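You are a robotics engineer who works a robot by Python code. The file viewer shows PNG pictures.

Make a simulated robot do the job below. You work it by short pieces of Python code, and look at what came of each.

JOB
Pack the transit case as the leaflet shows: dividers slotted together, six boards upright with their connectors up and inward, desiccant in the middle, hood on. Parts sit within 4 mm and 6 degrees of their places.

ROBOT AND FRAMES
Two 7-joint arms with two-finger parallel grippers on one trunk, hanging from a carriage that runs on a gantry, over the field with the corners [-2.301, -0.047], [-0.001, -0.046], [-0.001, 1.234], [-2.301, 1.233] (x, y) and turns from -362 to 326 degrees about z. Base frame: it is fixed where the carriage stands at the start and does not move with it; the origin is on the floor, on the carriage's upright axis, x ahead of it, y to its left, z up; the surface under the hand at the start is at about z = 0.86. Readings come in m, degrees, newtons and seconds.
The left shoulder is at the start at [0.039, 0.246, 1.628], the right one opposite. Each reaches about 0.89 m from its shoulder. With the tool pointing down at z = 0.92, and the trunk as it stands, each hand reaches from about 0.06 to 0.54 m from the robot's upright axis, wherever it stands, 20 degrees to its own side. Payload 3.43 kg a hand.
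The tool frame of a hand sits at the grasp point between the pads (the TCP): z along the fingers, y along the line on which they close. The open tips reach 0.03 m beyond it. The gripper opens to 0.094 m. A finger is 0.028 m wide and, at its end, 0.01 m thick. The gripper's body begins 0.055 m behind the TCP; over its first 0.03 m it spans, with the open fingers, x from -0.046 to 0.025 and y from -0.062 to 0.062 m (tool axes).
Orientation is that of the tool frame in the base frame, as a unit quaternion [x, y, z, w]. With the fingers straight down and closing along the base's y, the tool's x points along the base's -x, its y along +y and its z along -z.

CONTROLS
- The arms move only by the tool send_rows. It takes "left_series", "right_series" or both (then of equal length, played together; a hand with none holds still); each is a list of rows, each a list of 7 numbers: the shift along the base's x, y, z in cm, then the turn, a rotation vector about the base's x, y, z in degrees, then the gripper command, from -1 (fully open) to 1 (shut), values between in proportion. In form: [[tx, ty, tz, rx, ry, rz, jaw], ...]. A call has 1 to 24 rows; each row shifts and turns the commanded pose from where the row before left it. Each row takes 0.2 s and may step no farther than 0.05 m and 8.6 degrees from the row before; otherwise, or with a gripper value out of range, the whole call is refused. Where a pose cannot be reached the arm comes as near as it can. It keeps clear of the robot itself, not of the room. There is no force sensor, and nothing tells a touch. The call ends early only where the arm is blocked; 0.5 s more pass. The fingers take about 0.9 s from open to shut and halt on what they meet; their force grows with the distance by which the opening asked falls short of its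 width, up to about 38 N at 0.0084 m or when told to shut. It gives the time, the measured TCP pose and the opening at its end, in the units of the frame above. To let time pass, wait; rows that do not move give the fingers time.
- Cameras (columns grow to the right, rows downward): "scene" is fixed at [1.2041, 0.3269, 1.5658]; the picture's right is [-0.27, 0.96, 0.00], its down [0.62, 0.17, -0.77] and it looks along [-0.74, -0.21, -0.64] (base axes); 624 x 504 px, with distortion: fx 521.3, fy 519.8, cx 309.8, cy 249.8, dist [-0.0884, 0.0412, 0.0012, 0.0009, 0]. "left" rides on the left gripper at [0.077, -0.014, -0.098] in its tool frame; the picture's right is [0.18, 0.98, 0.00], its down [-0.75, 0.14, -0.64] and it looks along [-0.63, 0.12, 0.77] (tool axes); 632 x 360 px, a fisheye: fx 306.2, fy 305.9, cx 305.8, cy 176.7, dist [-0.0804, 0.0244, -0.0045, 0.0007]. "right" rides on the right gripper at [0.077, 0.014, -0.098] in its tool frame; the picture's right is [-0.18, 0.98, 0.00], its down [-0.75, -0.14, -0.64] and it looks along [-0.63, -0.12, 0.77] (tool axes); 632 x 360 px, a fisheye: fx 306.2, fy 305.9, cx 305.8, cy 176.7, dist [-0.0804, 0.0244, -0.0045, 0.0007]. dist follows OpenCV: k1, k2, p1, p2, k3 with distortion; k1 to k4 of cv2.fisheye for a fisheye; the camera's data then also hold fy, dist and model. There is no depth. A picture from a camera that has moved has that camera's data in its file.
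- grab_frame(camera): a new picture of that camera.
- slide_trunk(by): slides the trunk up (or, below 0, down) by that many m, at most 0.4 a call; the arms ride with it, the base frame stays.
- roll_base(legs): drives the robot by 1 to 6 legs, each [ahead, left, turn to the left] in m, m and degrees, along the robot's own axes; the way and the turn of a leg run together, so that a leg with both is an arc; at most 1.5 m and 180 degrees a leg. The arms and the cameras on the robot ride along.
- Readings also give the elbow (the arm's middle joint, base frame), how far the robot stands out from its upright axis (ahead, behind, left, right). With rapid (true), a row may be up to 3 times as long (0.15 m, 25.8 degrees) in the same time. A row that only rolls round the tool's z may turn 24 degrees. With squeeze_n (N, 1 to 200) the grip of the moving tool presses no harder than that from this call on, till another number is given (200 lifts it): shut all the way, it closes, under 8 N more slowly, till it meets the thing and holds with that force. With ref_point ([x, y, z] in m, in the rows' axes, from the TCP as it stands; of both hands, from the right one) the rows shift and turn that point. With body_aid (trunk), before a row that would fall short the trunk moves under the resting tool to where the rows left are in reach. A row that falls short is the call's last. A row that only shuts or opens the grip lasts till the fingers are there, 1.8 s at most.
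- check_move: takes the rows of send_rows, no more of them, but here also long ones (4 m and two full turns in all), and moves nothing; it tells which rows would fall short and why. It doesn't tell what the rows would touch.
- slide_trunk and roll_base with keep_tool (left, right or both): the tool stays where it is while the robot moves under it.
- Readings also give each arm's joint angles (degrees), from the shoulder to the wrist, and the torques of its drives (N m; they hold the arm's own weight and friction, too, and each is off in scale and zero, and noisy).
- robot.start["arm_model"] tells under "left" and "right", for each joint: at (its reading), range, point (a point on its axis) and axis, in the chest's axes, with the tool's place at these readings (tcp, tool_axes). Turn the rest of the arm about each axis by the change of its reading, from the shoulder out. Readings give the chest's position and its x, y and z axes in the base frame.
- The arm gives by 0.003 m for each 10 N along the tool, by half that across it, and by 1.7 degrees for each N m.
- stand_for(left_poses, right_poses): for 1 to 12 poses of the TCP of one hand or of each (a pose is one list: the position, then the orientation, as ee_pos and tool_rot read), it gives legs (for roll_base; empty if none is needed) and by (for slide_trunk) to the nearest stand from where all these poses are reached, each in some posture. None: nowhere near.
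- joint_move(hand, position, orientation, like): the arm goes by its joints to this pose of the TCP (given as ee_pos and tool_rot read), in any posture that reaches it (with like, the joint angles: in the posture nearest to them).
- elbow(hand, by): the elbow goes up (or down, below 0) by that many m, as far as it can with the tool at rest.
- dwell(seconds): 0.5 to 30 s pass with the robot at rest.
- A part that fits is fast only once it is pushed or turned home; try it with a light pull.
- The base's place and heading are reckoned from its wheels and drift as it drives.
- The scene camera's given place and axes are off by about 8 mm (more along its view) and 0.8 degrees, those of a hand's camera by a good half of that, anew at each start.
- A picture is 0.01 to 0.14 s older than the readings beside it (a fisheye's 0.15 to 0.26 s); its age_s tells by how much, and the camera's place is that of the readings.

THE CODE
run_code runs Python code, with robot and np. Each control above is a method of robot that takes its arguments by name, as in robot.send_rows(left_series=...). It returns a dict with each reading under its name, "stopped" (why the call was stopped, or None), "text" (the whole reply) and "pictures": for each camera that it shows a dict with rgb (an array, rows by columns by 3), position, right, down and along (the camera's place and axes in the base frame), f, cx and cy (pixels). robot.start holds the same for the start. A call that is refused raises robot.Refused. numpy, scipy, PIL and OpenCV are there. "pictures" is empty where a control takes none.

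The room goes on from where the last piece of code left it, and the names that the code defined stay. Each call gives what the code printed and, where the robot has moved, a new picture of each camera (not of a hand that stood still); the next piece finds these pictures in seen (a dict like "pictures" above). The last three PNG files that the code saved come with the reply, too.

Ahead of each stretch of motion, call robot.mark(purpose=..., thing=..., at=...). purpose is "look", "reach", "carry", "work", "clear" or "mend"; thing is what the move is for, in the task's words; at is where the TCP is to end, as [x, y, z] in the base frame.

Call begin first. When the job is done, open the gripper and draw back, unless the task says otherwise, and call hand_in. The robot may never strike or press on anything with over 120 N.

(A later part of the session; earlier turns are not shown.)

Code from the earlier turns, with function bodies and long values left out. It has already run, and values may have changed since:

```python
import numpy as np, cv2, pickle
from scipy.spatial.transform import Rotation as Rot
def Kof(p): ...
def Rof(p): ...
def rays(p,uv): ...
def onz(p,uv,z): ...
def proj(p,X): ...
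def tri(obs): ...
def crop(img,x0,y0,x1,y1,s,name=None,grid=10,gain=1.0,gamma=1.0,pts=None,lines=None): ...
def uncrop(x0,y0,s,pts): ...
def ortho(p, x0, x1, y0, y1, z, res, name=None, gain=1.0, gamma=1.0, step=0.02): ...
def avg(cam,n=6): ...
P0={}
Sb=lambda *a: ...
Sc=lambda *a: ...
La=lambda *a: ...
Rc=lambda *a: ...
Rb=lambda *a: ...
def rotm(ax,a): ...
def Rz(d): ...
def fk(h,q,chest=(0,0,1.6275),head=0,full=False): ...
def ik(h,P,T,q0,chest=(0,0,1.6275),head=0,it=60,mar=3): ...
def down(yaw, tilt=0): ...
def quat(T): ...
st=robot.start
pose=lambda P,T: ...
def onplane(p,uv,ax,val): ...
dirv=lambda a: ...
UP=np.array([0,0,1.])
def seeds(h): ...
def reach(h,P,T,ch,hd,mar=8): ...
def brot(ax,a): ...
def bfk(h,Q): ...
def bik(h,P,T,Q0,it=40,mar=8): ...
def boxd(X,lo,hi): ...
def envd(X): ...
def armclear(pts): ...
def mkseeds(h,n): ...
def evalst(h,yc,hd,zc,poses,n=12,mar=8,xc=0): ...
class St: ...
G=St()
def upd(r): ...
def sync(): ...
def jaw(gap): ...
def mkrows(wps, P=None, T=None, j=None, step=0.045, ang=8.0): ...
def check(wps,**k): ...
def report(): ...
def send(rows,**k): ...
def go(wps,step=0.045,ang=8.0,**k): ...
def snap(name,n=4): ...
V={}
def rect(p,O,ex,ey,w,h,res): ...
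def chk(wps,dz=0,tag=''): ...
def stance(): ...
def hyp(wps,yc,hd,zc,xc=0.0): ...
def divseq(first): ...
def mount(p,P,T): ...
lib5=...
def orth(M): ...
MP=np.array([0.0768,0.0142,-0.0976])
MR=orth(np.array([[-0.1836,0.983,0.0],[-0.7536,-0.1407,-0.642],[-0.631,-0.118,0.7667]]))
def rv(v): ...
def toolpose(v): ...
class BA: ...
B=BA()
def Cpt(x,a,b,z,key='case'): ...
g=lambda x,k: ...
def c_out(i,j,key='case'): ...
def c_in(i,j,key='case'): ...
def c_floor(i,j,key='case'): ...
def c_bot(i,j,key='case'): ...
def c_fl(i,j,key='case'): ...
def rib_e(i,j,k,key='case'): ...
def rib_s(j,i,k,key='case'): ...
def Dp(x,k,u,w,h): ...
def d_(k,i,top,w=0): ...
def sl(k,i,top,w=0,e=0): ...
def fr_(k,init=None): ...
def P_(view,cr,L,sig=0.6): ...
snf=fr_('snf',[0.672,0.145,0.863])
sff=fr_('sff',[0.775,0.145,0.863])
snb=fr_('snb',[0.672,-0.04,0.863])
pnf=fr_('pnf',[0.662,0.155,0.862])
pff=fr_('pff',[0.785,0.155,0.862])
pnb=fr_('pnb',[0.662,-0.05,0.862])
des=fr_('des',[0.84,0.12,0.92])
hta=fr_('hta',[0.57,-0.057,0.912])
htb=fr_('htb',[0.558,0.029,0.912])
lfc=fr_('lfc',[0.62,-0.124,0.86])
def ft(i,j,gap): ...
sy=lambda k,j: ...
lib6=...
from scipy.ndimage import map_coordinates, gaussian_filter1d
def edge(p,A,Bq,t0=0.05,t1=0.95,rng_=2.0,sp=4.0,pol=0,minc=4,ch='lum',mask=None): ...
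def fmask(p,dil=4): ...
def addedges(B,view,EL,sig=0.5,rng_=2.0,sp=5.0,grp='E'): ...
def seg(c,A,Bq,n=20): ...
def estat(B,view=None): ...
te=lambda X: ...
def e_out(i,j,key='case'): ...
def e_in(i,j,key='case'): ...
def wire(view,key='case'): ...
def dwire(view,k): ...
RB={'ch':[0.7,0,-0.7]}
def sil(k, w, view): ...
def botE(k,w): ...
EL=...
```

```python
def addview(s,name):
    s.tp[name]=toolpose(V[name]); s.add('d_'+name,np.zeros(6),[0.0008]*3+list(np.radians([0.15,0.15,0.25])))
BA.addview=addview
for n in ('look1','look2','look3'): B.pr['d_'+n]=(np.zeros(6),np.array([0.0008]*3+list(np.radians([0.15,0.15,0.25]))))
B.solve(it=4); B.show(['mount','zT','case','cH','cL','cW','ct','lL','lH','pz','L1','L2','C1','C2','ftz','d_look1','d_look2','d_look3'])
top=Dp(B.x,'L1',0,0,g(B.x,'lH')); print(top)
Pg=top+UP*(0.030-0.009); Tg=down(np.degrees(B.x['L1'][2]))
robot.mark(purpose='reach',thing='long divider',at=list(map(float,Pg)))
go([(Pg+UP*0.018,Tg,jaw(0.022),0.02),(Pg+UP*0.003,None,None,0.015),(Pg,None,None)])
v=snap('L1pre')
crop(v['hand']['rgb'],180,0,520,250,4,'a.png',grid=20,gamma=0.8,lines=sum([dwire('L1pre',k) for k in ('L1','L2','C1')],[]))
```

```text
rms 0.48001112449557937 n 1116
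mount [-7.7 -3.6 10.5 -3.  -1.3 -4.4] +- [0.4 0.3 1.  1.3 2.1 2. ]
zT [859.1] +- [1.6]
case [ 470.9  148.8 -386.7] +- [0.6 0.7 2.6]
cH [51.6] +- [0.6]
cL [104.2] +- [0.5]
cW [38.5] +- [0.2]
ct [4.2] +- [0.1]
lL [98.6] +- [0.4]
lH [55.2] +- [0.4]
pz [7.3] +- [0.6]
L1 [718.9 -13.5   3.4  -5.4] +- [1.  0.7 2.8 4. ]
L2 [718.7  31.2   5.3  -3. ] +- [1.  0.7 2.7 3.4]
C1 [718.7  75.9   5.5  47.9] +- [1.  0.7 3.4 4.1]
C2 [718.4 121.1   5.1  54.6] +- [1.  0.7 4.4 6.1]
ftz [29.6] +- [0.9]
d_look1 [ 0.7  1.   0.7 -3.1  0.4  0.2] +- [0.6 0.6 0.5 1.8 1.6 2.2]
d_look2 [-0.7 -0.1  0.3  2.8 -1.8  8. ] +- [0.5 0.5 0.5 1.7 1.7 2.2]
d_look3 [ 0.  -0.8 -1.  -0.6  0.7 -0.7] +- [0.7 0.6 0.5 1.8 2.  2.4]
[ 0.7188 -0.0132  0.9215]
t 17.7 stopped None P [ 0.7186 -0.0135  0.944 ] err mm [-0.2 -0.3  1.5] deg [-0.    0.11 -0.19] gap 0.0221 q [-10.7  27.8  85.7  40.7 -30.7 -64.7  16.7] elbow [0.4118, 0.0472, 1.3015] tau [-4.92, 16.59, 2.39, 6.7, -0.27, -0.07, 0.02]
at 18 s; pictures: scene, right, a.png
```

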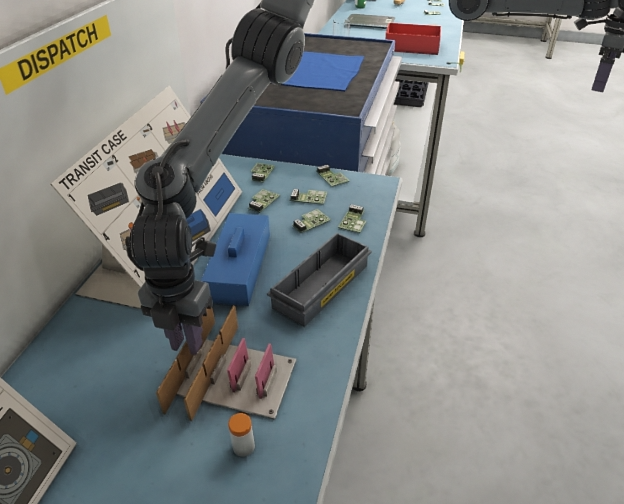

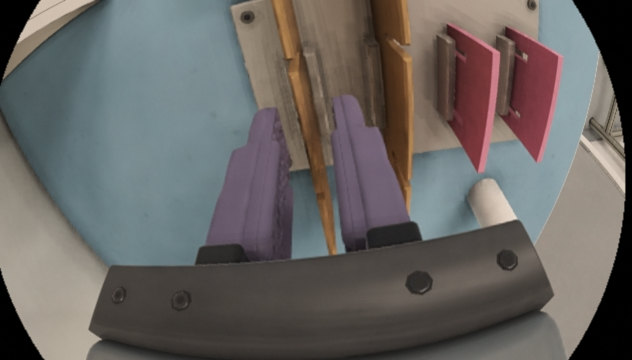

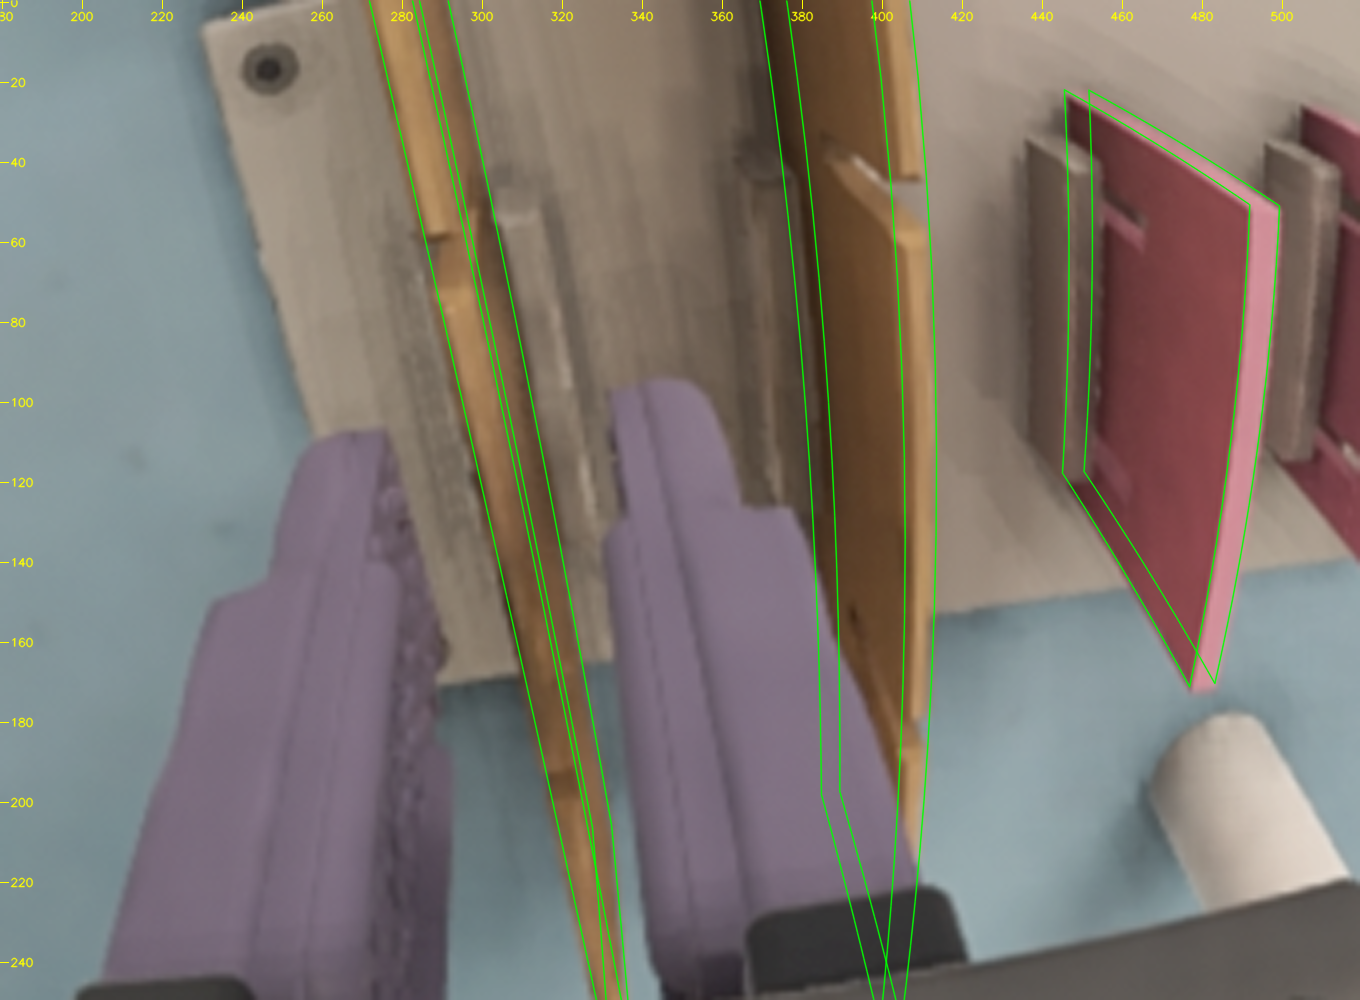

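```python
P_('L1pre',(180,0,4),[(snb,(269,68)),(pnb,(201,27)),(sl('L1',-1,1,0,-1),(433,234)),(sl('L1',-1,1,0,1),(455,288)),(sl('L1',1,1,0,-1),(560,769)),(sl('L1',1,1,0,1),(566,798)),(sl('L2',-1,1,0,-1),(905,180)),(sl('L2',-1,1,0,1),(910,233)),(sl('L2',1,1,0,-1),(917,720)),
   (d_('C1',-1,1,-1),(1249,209)),(d_('C1',-1,1,1),(1279,206)),(d_('C1',1,1,-1),(1191,693)),(d_('C1',1,1,1),(1216,690)),(d_('C1',-1,0,-1),(1066,96))])
B.solve(it=3)
def Cside(k): return [(k+'top',d_(k,-1,1,1),d_(k,1,1,1),RB),(k+'topi',d_(k,-1,1,-1),d_(k,1,1,-1)),(k+'far',d_(k,1,0,-1),d_(k,1,1,-1),RB),(k+'near',d_(k,-1,0,1),d_(k,-1,1,1),RB)]
addedges(B,'L1pre',[('L1top',d_('L1',-1,1,-1),d_('L1',1,1,-1),RB),('L2top',d_('L2',-1,1,1),d_('L2',1,1,1),RB),('te',te(0.66),te(0.9),RB)]+Cside('C1')+Cside('C2'))
B.solve(it=3); B.show(['mount','zT','case','cH','lL','lH','pz','L1','L2','C1','C2','ftz','d_L1pre'])
Pt,Tt=B.tool('L1pre'); top=Dp(B.x,'L1',0,0,g(B.x,'lH')); print('top in tool',Tt.T@(top-Pt), 'ends',Tt.T@(Dp(B.x,'L1',0.1,0,0.055)-Pt),Tt.T@(Dp(B.x,'L1',-0.1,0,0.055)-Pt))
robot.mark(purpose='reach',thing='long divider',at=list(map(float,G.cP)))
go([(None,None,1.0)])
v=snap('L1grip')
robot.mark(purpose='carry',thing='long divider',at=[0.463,0.130,0.94])
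go([(G.cP+UP*0.006,None,None),(G.cP+UP*0.03,None,None,0.015)])
v=snap('L1up')
crop(V['L1grip']['hand']['rgb'],230,0,400,250,5,'a.png',grid=20,gamma=0.8)
crop(v['hand']['rgb'],230,0,400,250,5,'b.png',grid=20,gamma=0.8)
```

```text
rms 0.4940109886991839 n 1144
  out L1pre (433, 234) [287.9  58.1] [2.  0.3]
rms 0.46622066500272513 n 1372
  out L1pre (433, 234) [287.9  58.1] [2.1 0.3]
mount [-7.8 -3.5 10.5 -2.7 -0.4 -4.3] +- [0.4 0.3 1.  1.3 1.9 1.9]
zT [859.2] +- [1.5]
case [ 471.   148.7 -386.8] +- [0.6 0.7 2.4]
cH [51.6] +- [0.5]
lL [98.6] +- [0.4]
lH [55.] +- [0.3]
pz [7.3] +- [0.5]
L1 [718.8 -13.5   3.5  -4.5] +- [0.8 0.6 2.5 3.8]
L2 [718.9  31.1   5.2  -1.7] +- [0.8 0.5 2.4 3.2]
C1 [718.8  75.8   5.7  47.9] +- [0.8 0.5 2.9 3.5]
C2 [718.5 121.    5.   55.7] +- [0.8 0.6 3.8 5.6]
ftz [29.6] +- [0.9]
d_L1pre [-0.2  0.2 -0.3 -2.   2.2  0.4] +- [0.5 0.5 0.5 1.6 1.9 2.1]
top in tool [-0.0005 -0.0009  0.0222] ends [-0.1005 -0.0006  0.0218] [ 0.0995 -0.0012  0.0227]
t 18.7 stopped None P [ 0.7185 -0.0134  0.9439] err mm [-0.3 -0.2  1.4] deg [-0.    0.11 -0.19] gap 0.0029 q [-10.7  27.7  85.7  40.8 -30.7 -64.7  16.7] elbow [0.4118, 0.0472, 1.3015] tau [-4.83, 17.38, 2.32, 6.26, -0.16, 0.02, -0.02]
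t 19.8 stopped None P [ 0.7186 -0.0146  0.9742] err mm [-0.2 -1.4  1.7] deg [-0.    0.11 -0.19] gap 0.0029 q [-10.3  24.9  89.3  50.  -35.7 -71.7  19.5] elbow [0.4001, 0.0489, 1.2914] tau [-4.91, 17.21, 2.17, 6.41, -0.09, 0.07, -0.08]
at 20 s; pictures: scene, right, a.png, b.png
```

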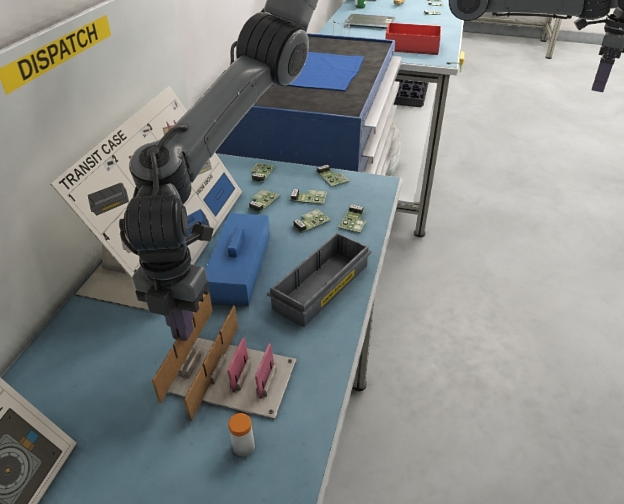

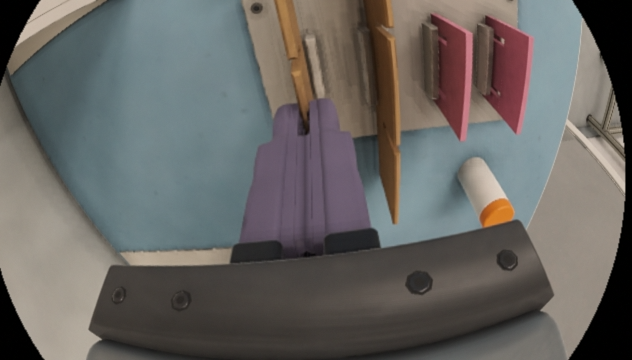

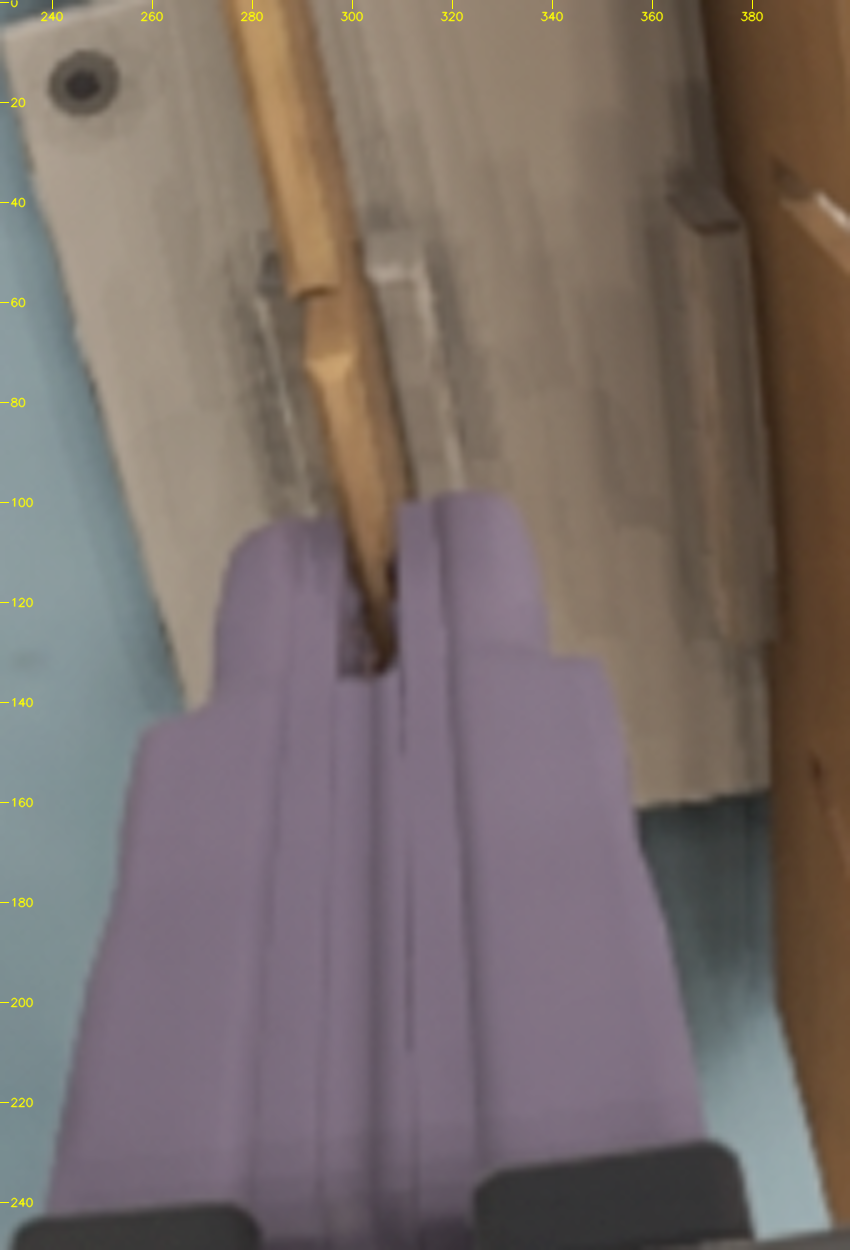

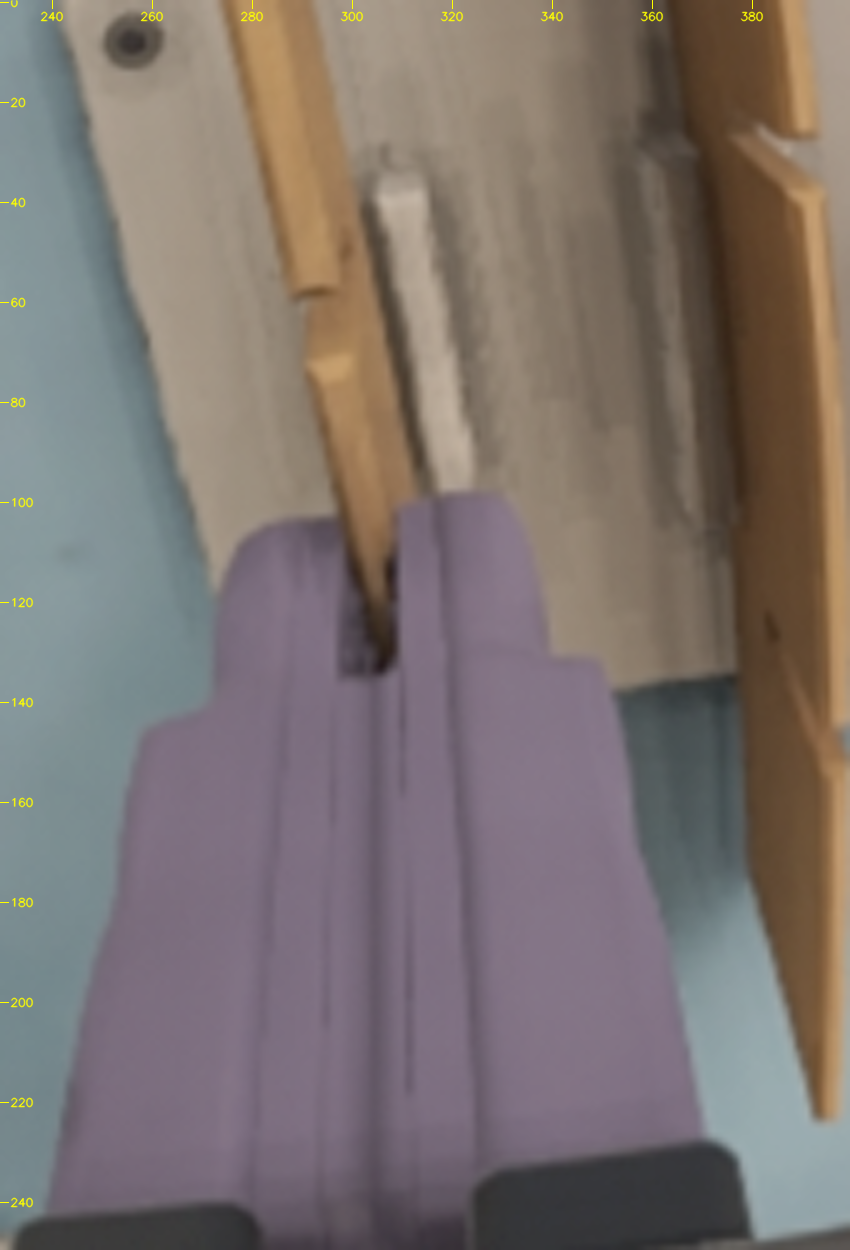

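```python
# in-hand model of a divider: origin = middle of its top edge, in the tool frame
def Hp(x,k,u,w,dn):
    d=x[k]; return d[:3]+rv(d[3:])@np.array([-u,w,dn])
def held(k,init,sig): B.add(k,init,sig)
def hE(k,view,L='lL',Hh='lH',t='dt',rng_=2.5):
    c=B.handcam(np.zeros(3),np.eye(3),base=V[view]['hand']); mk=fmask(c,3)
    B.obs=[o for o in B.obs if not o[5].startswith('H'+k+':')]
    E=[('top-',lambda x:Hp(x,k,-g(x,L),-g(x,t)/2,0),lambda x:Hp(x,k,0,-g(x,t)/2,0),RB),('bot+',lambda x:Hp(x,k,-g(x,L),g(x,t)/2,g(x,Hh)),lambda x:Hp(x,k,0.01,g(x,t)/2,g(x,Hh)),RB)]
    for nm,fa,fb,kw in E:
        pts=edge(c,fa(B.x),fb(B.x),t0=0.02,t1=0.98,mask=mk,rng_=rng_,sp=4,**kw)
        if len(pts)>1: B.ln('tool',(lambda fa,fb:lambda x:(fa(x),fb(x)))(fa,fb),pts,0.4*np.sqrt(max(1,len(pts)/6)),'H'+k+':'+nm)
def hwire(k,view,L='lL',Hh='lH',t='dt'):
    c=B.handcam(np.zeros(3),np.eye(3),base=V[view]['hand']); x=B.x; out=[]
    for w in (-1,1):
        q=[Hp(x,k,i*g(x,L),w*g(x,t)/2,d*g(x,Hh)) for i,d in ((-1,0),(1,0),(1,1),(-1,1))]
        out+=[seg(c,q[i],q[(i+1)%4]) for i in range(4)]
    return out
held('hL1',[-0.0005,0,0.0222,0,-0.0045,0],[0.0005,0.0004,0.0005,0.03,0.003,0.004])
B.pt('tool',lambda x:Hp(x,'hL1',-g(x,'sa')-g(x,'sw'),0,0),uncrop(230,0,5,(316,291))[0],0.7); B.pt('tool',lambda x:Hp(x,'hL1',-g(x,'sa')+g(x,'sw'),0,0),uncrop(230,0,5,(329,356))[0],0.7)
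for i in range(2): hE('hL1','L1up'); B.solve(keys=['hL1'],obs=[o for o in B.obs if o[0]=='tool'],verbose=False)
B.show(['hL1']); estat(B,'tool')
def div_target(k,a,b,yaw_add,ztop,key='case'):
    # tool pose that puts the held divider's top-edge middle at (a,b,ztop), upright and along the case
    d=B.x[k]; Td=down(np.degrees(B.x[key][2])+yaw_add); T=Td@rv(d[3:]).T
    X=Cpt(B.x,a,b,0,key); X[2]=ztop; return X-T@d[:3],T
rim=g(B.x,'zT')+g(B.x,'cH')
Ph,Th=div_target('hL1',0,-g(B.x,'eb'),0,rim+0.005+g(B.x,'lH')); print(Ph,rim)
robot.mark(purpose='carry',thing='long divider',at=list(map(float,Ph-UP*0.052)))
w=[(np.r_[G.cP[:2],1.006],None,None,0.035),(Ph+UP*0.014+[0.02,-0.011,0],Th,None,0.04),(Ph+UP*0.004,Th,None,0.015),(Ph,Th,None)]
r=check(w)
if 'every row' in r['text']:
    go(w); v=snap('L1hov')
    crop(v['hand']['rgb'],200,0,440,250,5,'a.png',grid=20,gamma=0.7,lines=wire('L1hov')+hwire('hL1','L1hov'))
    crop(v['hand']['rgb'],200,0,440,250,5,'b.png',grid=20,gamma=0.7)
```

```text
hL1 [-0.5  0.2 22.3 13.3 -4.3 -4.4] +- [0.2 0.1 0.5 2.1 3.  2.6]
tool HhL1:top- 25 mean -0.04 sd 0.42
tool HhL1:bot+ 24 mean 0.00 sd 0.11
[0.4629 0.1298 0.9931] 0.9107903899602677
11 rows: every row is in reach
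t 23.8 stopped None P [0.4631 0.1299 0.9943] err mm [0.2 0.1 1.2] deg [-0.23 -0.05  0.16] gap 0.0029 q [-44.2   8.6  40.9 105.5 -64.5 -53.1 129. ] elbow [0.2563, -0.0824, 1.325] tau [-8.36, 5.81, 5.99, 5.38, -0.22, 0.12, -0.01]
at 24 s; pictures: scene, right, a.png, b.png
```

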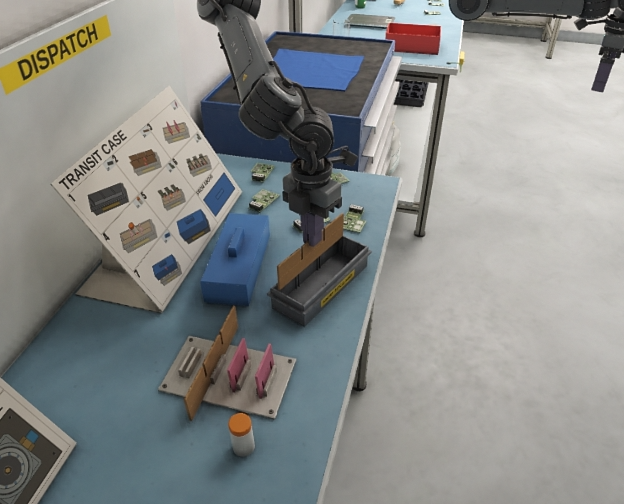

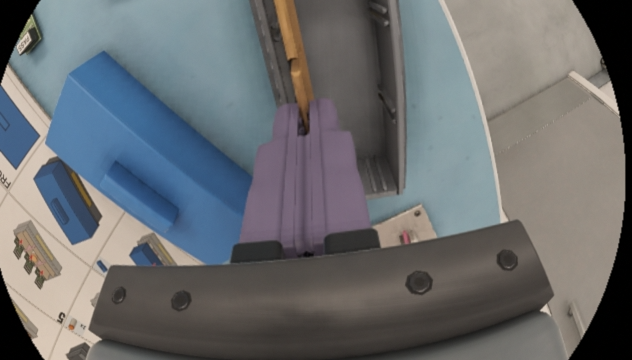

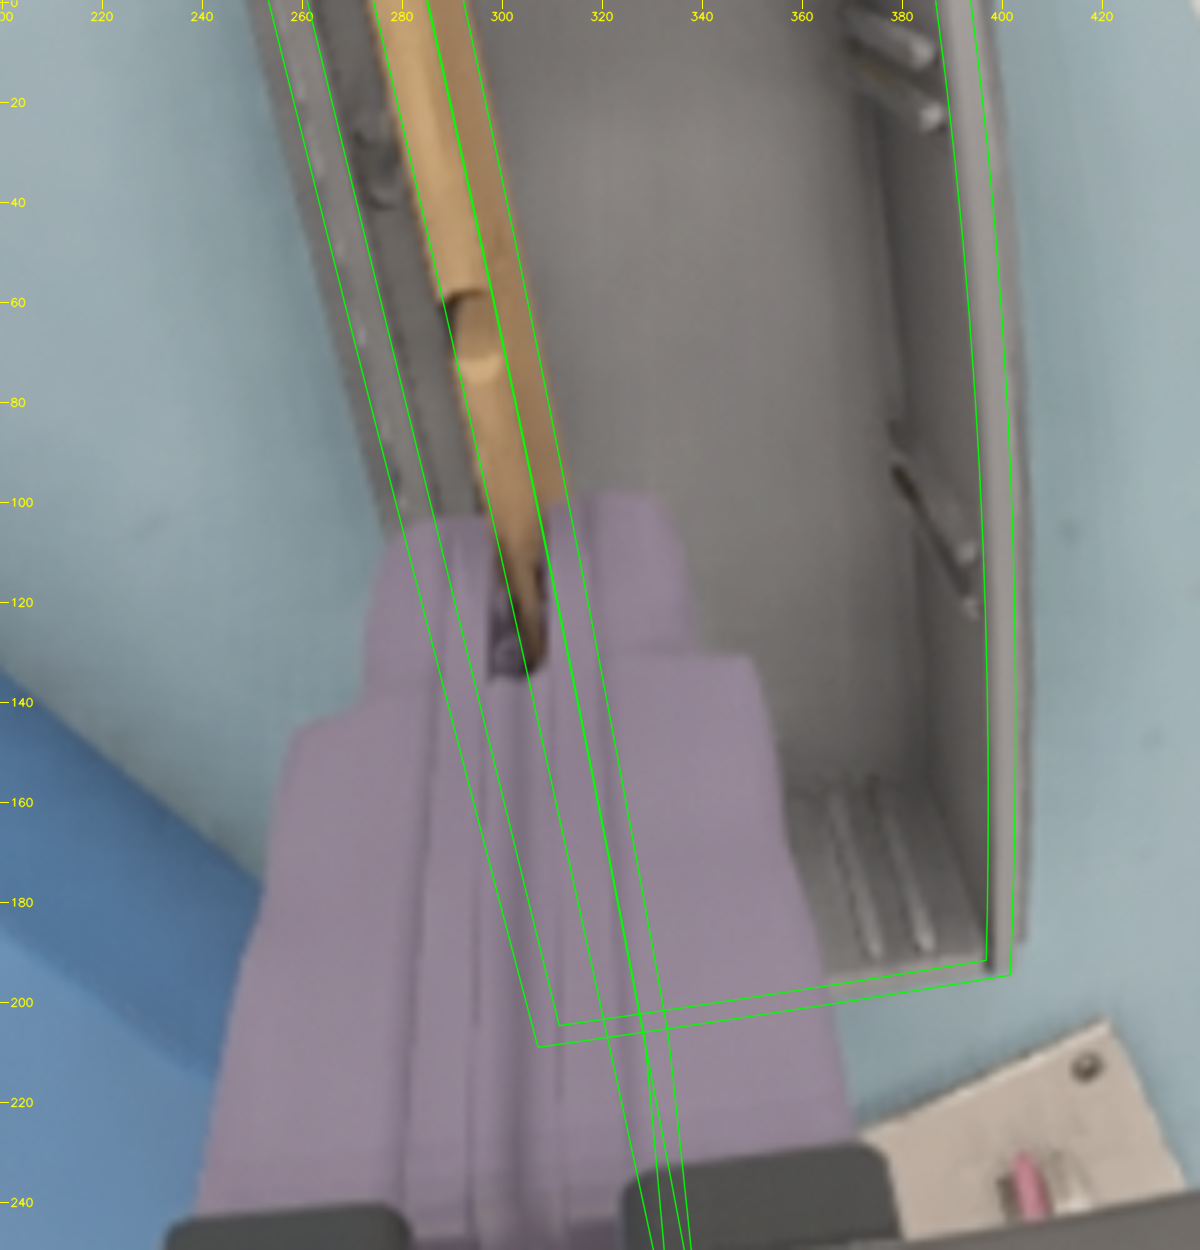

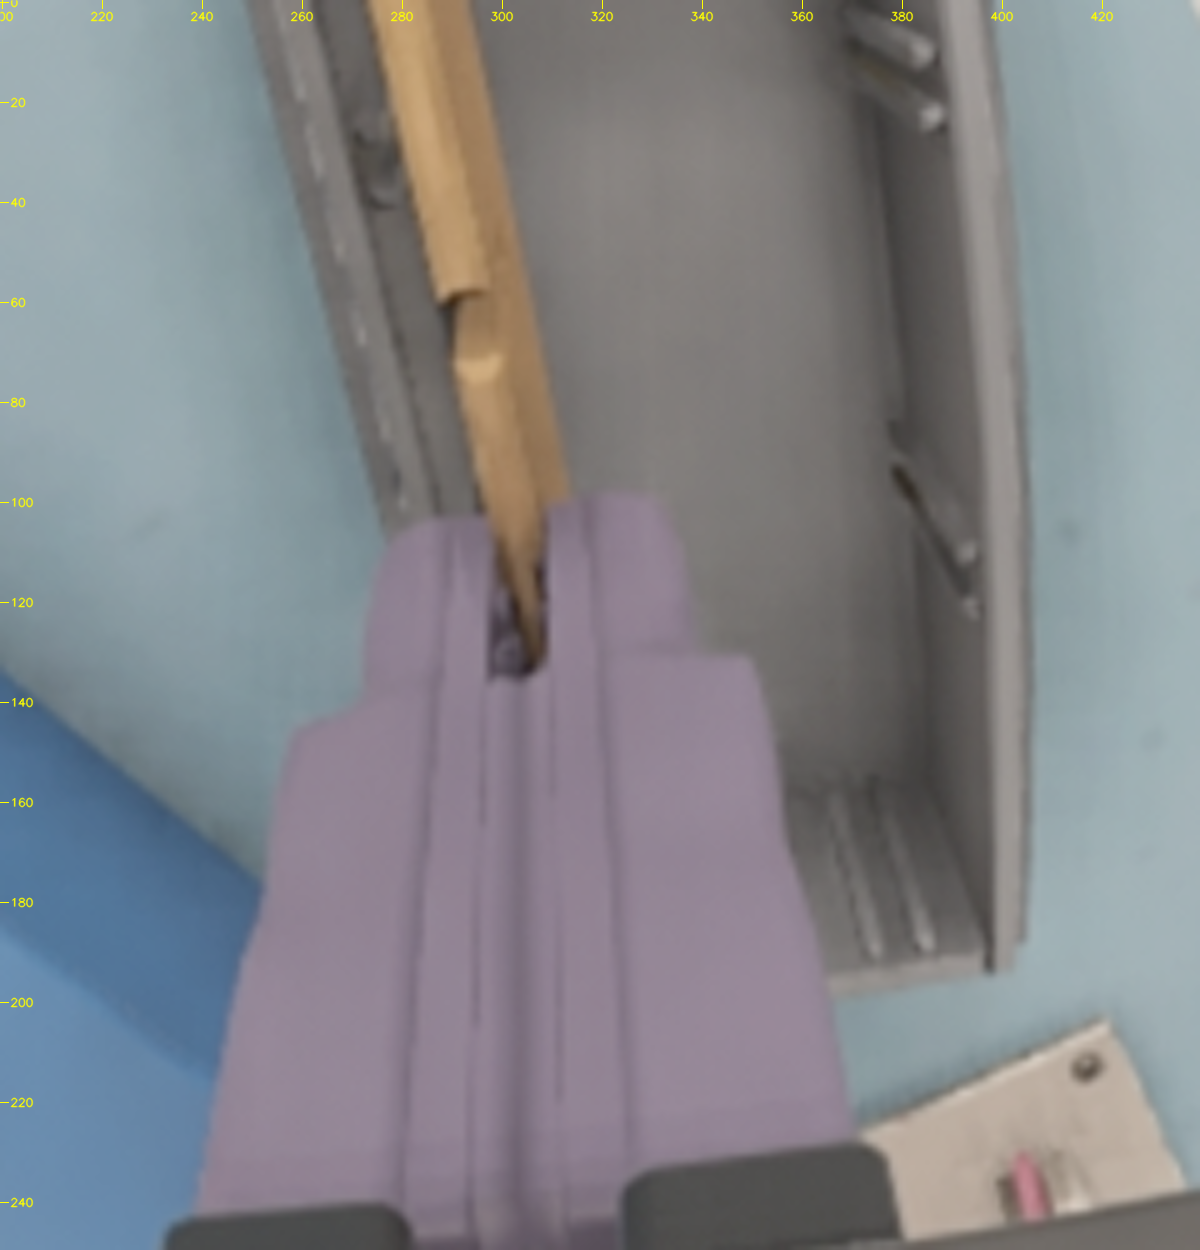

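```python
P_('L1hov',(200,0,5),[(rib_s(1,-1,-1),(924,50)),(rib_s(1,-1,1),(932,116)),(rib_s(1,1,-1),(966,550)),(rib_s(1,1,1),(972,608)),(rib_e(1,1,-1),(876,949)),(rib_e(1,1,1),(926,944)),(c_out(1,1),(1011,972)),(c_fl(1,1),(1028,942)),(snf,(1086,1067)),(pnf,(1106,1018)),(d_('C2',-1,0),(1024,1153))])
def caseE(key='case'): return [('fi',c_in(1,1,key),c_in(-1,1,key)),('ffl',c_fl(1,1,key),c_fl(-1,1,key),RB),('bfl',c_fl(1,-1,key),c_fl(-1,-1,key),RB),('bi',c_in(1,-1,key),c_in(-1,-1,key)),('faro',e_out(1,1,key),e_out(1,-1,key),RB)]
for i in range(2):
    addedges(B,'L1hov',caseE()+[('te',te(0.38),te(0.8),RB)]); hE('hL1','L1hov'); B.solve(it=3,verbose=i==1)
B.show(['mount','zT','case','cH','cL','cW','ct','cf','eb','sa','rs','rz','lL','lH','hL1','d_L1hov','d_look1','d_look2']); estat(B,'L1hov')
def tocase(X,key='case'):
    c=B.x[key]; d=np.array(X)-[c[0],c[1],g(B.x,'zT')]; return Rz(-np.degrees(c[2]))@d
def heldcorners(k,view,L='lL',Hh='lH',key='case'):
    Pt,Tt=B.tool(view); return np.array([tocase(Pt+Tt@Hp(B.x,k,i*g(B.x,L),0,d*g(B.x,Hh)),key) for i,d in ((-1,1),(1,1),(-1,0),(1,0))])*1000
print(heldcorners('hL1','L1hov'))
Pt,Tt=B.tool('L1hov'); sc=B.cam('scene_L1hov')
cs=[Pt+Tt@Hp(B.x,'hL1',i*g(B.x,'lL'),0,d*g(B.x,'lH')) for i,d in ((-1,1),(1,1),(1,0),(-1,0),(-1,1))]
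crop(sc['rgb'],260,200,378,332,9,'a.png',gamma=0.7,pts=proj(sc,cs))
```

```text
rms 0.45473881511477826 n 1604
  out L1pre (433, 234) [287.9  58.1] [2.2 0.3]
mount [-7.9 -3.4 10.8 -2.3 -0.7 -3.3] +- [0.4 0.2 0.9 1.2 1.7 1.7]
zT [858.4] +- [1.3]
case [ 470.7  149.1 -387.2] +- [0.5 0.5 2.1]
cH [51.7] +- [0.5]
cL [104.5] +- [0.3]
cW [38.6] +- [0.1]
ct [4.1] +- [0.1]
cf [2.9] +- [0.7]
eb [20.1] +- [0.1]
sa [34.] +- [0.1]
rs [4.1] +- [0.1]
rz [49.2] +- [0.6]
lL [98.9] +- [0.3]
lH [55.1] +- [0.3]
hL1 [-0.6 -0.1 22.2  2.6 -4.3 -2.4] +- [0.3 0.2 0.5 3.2 3.  2.8]
d_L1hov [ 0.6 -0.3 -0.2 -1.5 -0.5 -2.2] +- [0.5 0.6 0.5 2.2 2.  2.1]
d_look1 [ 0.4  1.2  0.9 -2.6  0.9  0.7] +- [0.5 0.5 0.4 1.7 1.5 1.8]
d_look2 [-0.9 -0.   0.4  3.6 -1.6  8.5] +- [0.4 0.4 0.4 1.6 1.6 1.8]
L1hov E:fi 36 mean -0.07 sd 0.46
L1hov E:ffl 36 mean 0.17 sd 0.24
L1hov E:bfl 21 mean 0.22 sd 0.11
L1hov E:bi 20 mean -0.28 sd 0.15
L1hov E:faro 6 mean 0.09 sd 0.10
L1hov E:te 40 mean 0.02 sd 0.06
[[-96.9859 -18.977   58.1686]
 [100.748  -19.7189  58.5505]
 [-97.0937 -19.3348 113.289 ]
 [100.6402 -20.0767 113.6709]]
at 24 s; pictures: a.png
```

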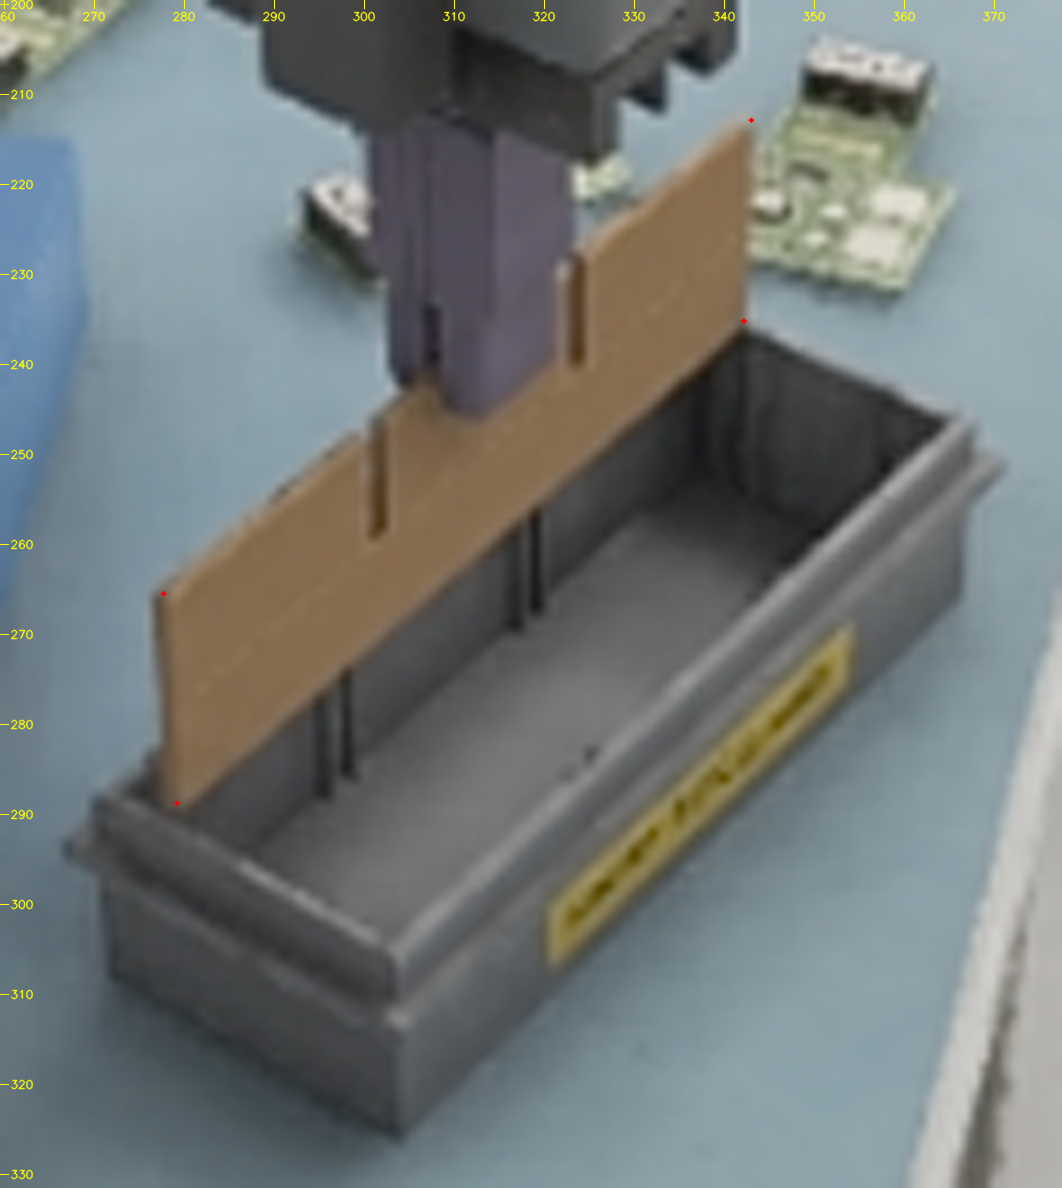

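```python
lib7 = r'''
def track(B,new,old,half=5,srch=4,minc=0.8,sig=0.6,only=None):
    cn,co=B.cam(new),B.cam(old); In=cn['rgb'].astype(np.float32)@np.float32([.299,.587,.114]); Io=co['rgb'].astype(np.float32)@np.float32([.299,.587,.114])
    mk=fmask(cn,half); mo=fmask(co,2); B.obs=[o for o in B.obs if not(o[0]==new and o[5].startswith('T'+old))]; out=[]
    for o in list(B.obs):
        if o[0]!=old or o[1]!='p' or (only and not only(o)): continue
        X=o[2](B.x); X=onz(co,o[3],X[2])[0]; u=proj(cn,X)[0]
        if not(half+2<u[0]<In.shape[1]-half-3 and half+2<u[1]<In.shape[0]-half-3) or mk[int(u[1]),int(u[0])]: continue
        k=4; a=np.arange(-half*k,half*k+1)/k; U,W=np.meshgrid(u[0]+a,u[1]+a)
        q=proj(co,onz(cn,np.c_[U.ravel(),W.ravel()],X[2])).astype(np.float32)
        tp=cv2.remap(Io,q[:,0].reshape(U.shape),q[:,1].reshape(U.shape),cv2.INTER_CUBIC,borderMode=cv2.BORDER_REPLICATE)
        a=np.arange(-(half+srch)*k,(half+srch)*k+1)/k; U,W=np.meshgrid(u[0]+a,u[1]+a)
        sr=cv2.remap(In,U.astype(np.float32),W.astype(np.float32),cv2.INTER_CUBIC,borderMode=cv2.BORDER_REPLICATE)
        m=cv2.matchTemplate(sr,tp,cv2.TM_CCOEFF_NORMED); _,mx,_,loc=cv2.minMaxLoc(m); d=np.array(loc)/k-srch
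        if mx>minc and np.abs(d).max()<srch-0.2: B.pt(new,o[2],u+d,sig,'T'+old+o[5][-12:]); out.append(np.r_[d,mx])
    return np.array(out)
def loc(view,extra=()):
    B.solve(keys=['d_'+view,*extra],obs=[o for o in B.obs if o[0]==view],it=4,verbose=False)
def corr(view,Pd,Td):
    Pt,Tt=B.tool(view); return G.cP+(Pd-Pt), orth(Td@Tt.T@G.cT)
'''
open('lib7.py','w').write(lib7); exec(lib7)
rim=g(B.x,'zT')+g(B.x,'cH')
Pd,Td=div_target('hL1',0,-g(B.x,'eb'),0,rim+0.002+g(B.x,'lH')); Pc,Tc=corr('L1hov',Pd,Td); print((Pc-G.cP)*1000)
go([(Pc,Tc,None)]); v=snap('L1hov2')
print(np.round(track(B,'L1hov2','L1hov'),2)); loc('L1hov2')
addedges(B,'L1hov2',caseE()+[('te',te(0.38),te(0.8),RB)]); loc('L1hov2'); B.show(['d_L1hov2'])
print(heldcorners('hL1','L1hov2'))
```

```text
[-1.7056  0.3987 -4.636 ]
t 24.3 stopped None P [0.4619 0.1304 0.9882] err mm [ 0.7  0.2 -0.2] deg [ 0.18 -0.32 -0.28] gap 0.0029 q [-44.    8.4  40.1 104.8 -62.9 -53.1 127.7] elbow [0.2588, -0.0803, 1.3258] tau [-7.91, 5.67, 5.32, 5.43, -0.17, 0.08, -0.09]
[[-1.   -3.    0.94]
 [-1.25 -3.5   0.94]
 [ 0.   -3.75  0.84]
 [-0.5  -3.    0.87]
 [-0.5  -3.5   0.85]
 [ 0.   -3.25  0.95]
 [-0.25 -2.75  0.98]]
d_L1hov2 [ 1.6 -0.7  0.7 -0.6 -3.2 -0.5] +- [0.3 0.2 0.2 1.9 1.9 1.3]
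[[-97.7866 -19.6683  52.4678]
 [ 99.946  -20.3631  53.315 ]
 [-98.0245 -20.1633 107.5867]
 [ 99.7081 -20.8582 108.4339]]
at 24 s; pictures: scene, right
```

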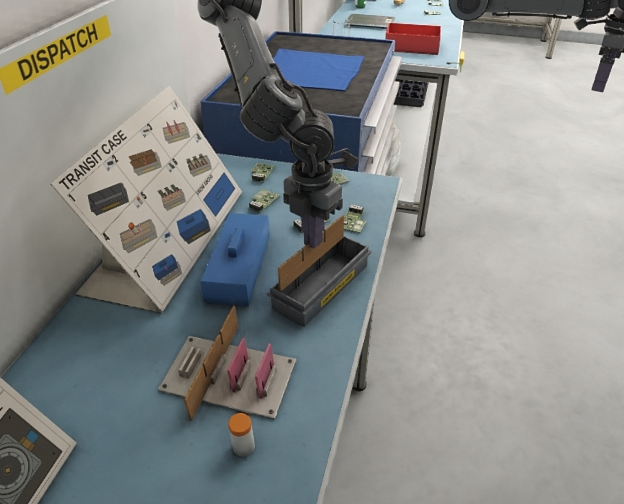

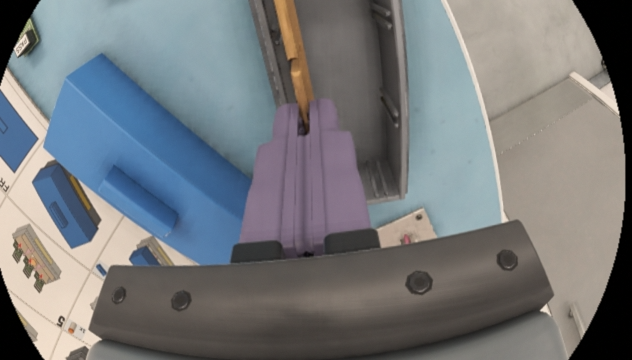

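```python
ca=np.degrees(B.x['case'][2]); ua=dirv(ca); ub=dirv(ca+90)
P1=G.cP-ua*0.0012+ub*0.0001
go([(P1,None,None),(P1-UP*0.010,None,None,0.0035)]); v=snap('L1in')
print(np.round(track(B,'L1in','L1hov',srch=5),2)); loc('L1in')
addedges(B,'L1in',caseE()+[('te',te(0.38),te(0.8),RB)]); loc('L1in'); B.show(['d_L1in'])
print(heldcorners('hL1','L1in'))
crop(v['hand']['rgb'],200,0,440,250,4,'a.png',grid=20,gamma=0.7,lines=wire('L1in')+hwire('hL1','L1in'))
crop(v['scene']['rgb'],260,200,378,332,7,'b.png',gamma=0.7,lines=wire('scene_L1in'))
```

```text
t 25.4 stopped None P [0.4612 0.132  0.9776] err mm [ 1.1  1.2 -0.8] deg [ 0.18 -0.32 -0.28] gap 0.0029 q [-43.8   8.3  39.  103.4 -59.9 -52.9 125.3] elbow [0.2565, -0.0814, 1.3242] tau [-7.92, 6.4, 5.14, 5.51, -0.2, 0.18, -0.01]
[[ 0.25 -3.5   0.97]
 [-0.25 -3.5   0.94]
 [ 0.75 -4.75  0.86]
 [ 0.5  -4.5   0.93]
 [ 0.25 -4.25  0.92]]
d_L1in [ 0.9 -1.6  2.5 -2.2 -1.7 -0.2] +- [0.3 0.2 0.2 1.9 2.  1.3]
[[-99.5183 -19.8957  44.8368]
 [ 98.2148 -20.546   45.5851]
 [-99.7283 -20.3086  99.9565]
 [ 98.0049 -20.9589 100.7048]]
at 25 s; pictures: scene, right, a.png, b.png
```

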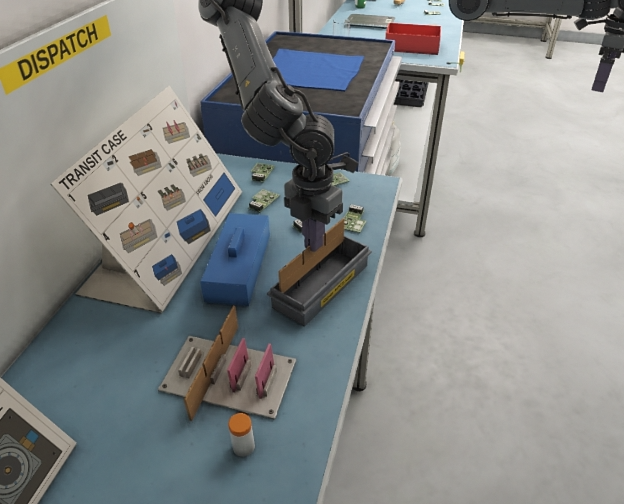

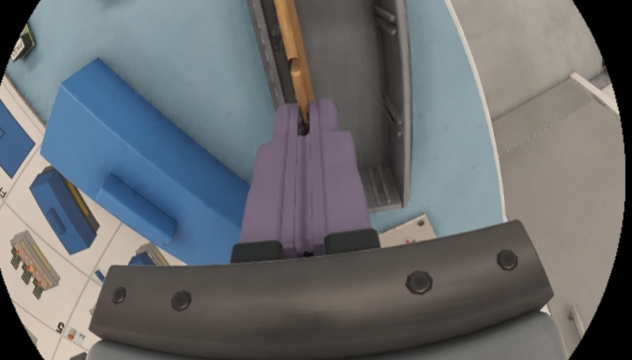

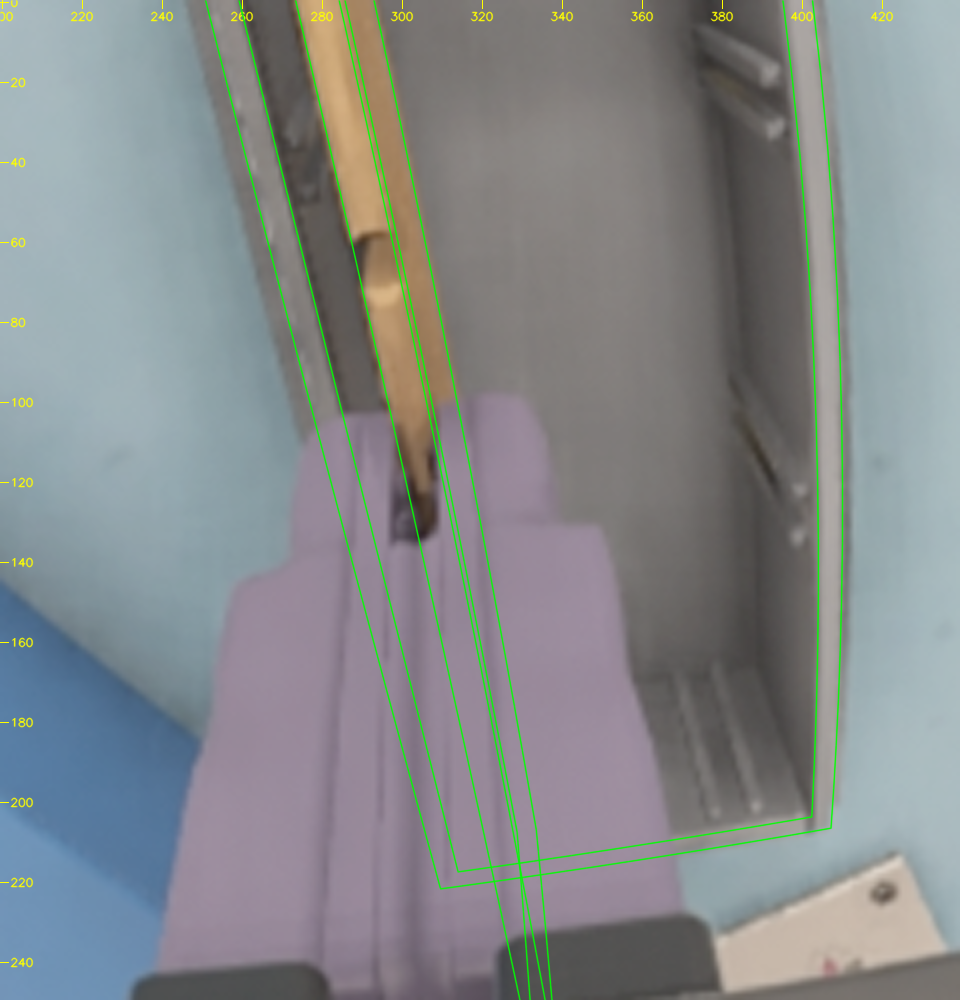

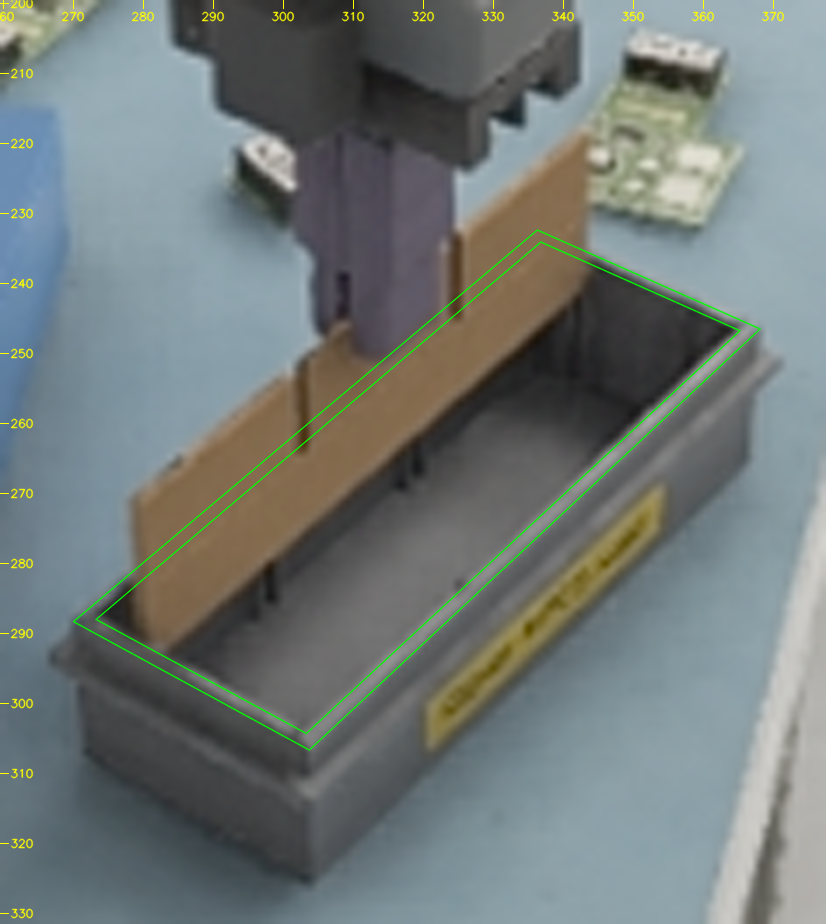

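```python
f=robot.grab_frame(camera='right'); print(f['text'],f['taken'],f['pictures']['right']['age_s'],f['pictures']['right']['position'],V['L1in']['hand']['position'])
v=snap('L1in2')
print(np.abs(v['hand']['rgb'].astype(float)-V['L1in']['hand']['rgb']).mean())
print(np.round(track(B,'L1in2','L1hov',srch=5),2)); loc('L1in2')
addedges(B,'L1in2',caseE()+[('te',te(0.38),te(0.8),RB)]); loc('L1in2'); B.show(['d_L1in2'])
print(heldcorners('hL1','L1in2'))
def flow(a,b,box):
    x0,y0,x1,y1=box; A=cv2.cvtColor(a[y0:y1,x0:x1],cv2.COLOR_RGB2GRAY).astype(np.float32); Bq=cv2.cvtColor(b[y0:y1,x0:x1],cv2.COLOR_RGB2GRAY).astype(np.float32)
    W=np.eye(2,3,dtype=np.float32); cc,W=cv2.findTransformECC(A,Bq,W,cv2.MOTION_TRANSLATION,(3,100,1e-6),None,1); return np.round(W[:,2],2),round(cc,3)
for n in ('L1hov','L1hov2','L1in','L1in2'):
    print(n,'case',flow(V['stand']['scene']['rgb'],V[n]['scene']['rgb'],(285,295,340,332)),flow(V['stand']['scene']['rgb'],V[n]['scene']['rgb'],(350,240,378,280)),'hand',flow(V['L1hov']['scene']['rgb'],V[n]['scene']['rgb'],(280,185,345,215)))
```

```text
taken  0.248 [0.3944 0.1733 1.077 ] [0.3944 0.1733 1.077 ]
3.5351412330051573
[[ 0.25 -3.5   0.97]
 [-0.25 -3.5   0.94]
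 [ 0.75 -4.75  0.86]
 [ 0.5  -4.5   0.93]
 [ 0.25 -4.5   0.92]]
d_L1in2 [ 0.9 -1.6  2.6 -2.2 -2.  -0.3] +- [0.3 0.2 0.2 1.9 2.  1.3]
[[-99.5125 -19.8872  44.8355]
 [ 98.2204 -20.5576  45.633 ]
 [-99.7363 -20.3036  99.9551]
 [ 97.9966 -20.974  100.7526]]
L1hov case (array([0.05, 0.08], dtype=float32), 0.993) (array([-0.18, -0.04], dtype=float32), 0.965) hand (array([-0., -0.], dtype=float32), 1.0)
L1hov2 case (array([0.02, 0.08], dtype=float32), 0.992) (array([-0.16, -0.06], dtype=float32), 0.965) hand (array([0.72, 2.  ], dtype=float32), 0.991)
L1in case (array([-0.02, -0.27], dtype=float32), 0.98) (array([-0.1 , -0.18], dtype=float32), 0.95) hand (array([1.34, 5.86], dtype=float32), 0.968)
L1in2 case (array([-0.02, -0.28], dtype=float32), 0.98) (array([-0.08, -0.2 ], dtype=float32), 0.951) hand (array([1.34, 5.84], dtype=float32), 0.968)
at 25 s; pictures: none, as the robot has not moved
```

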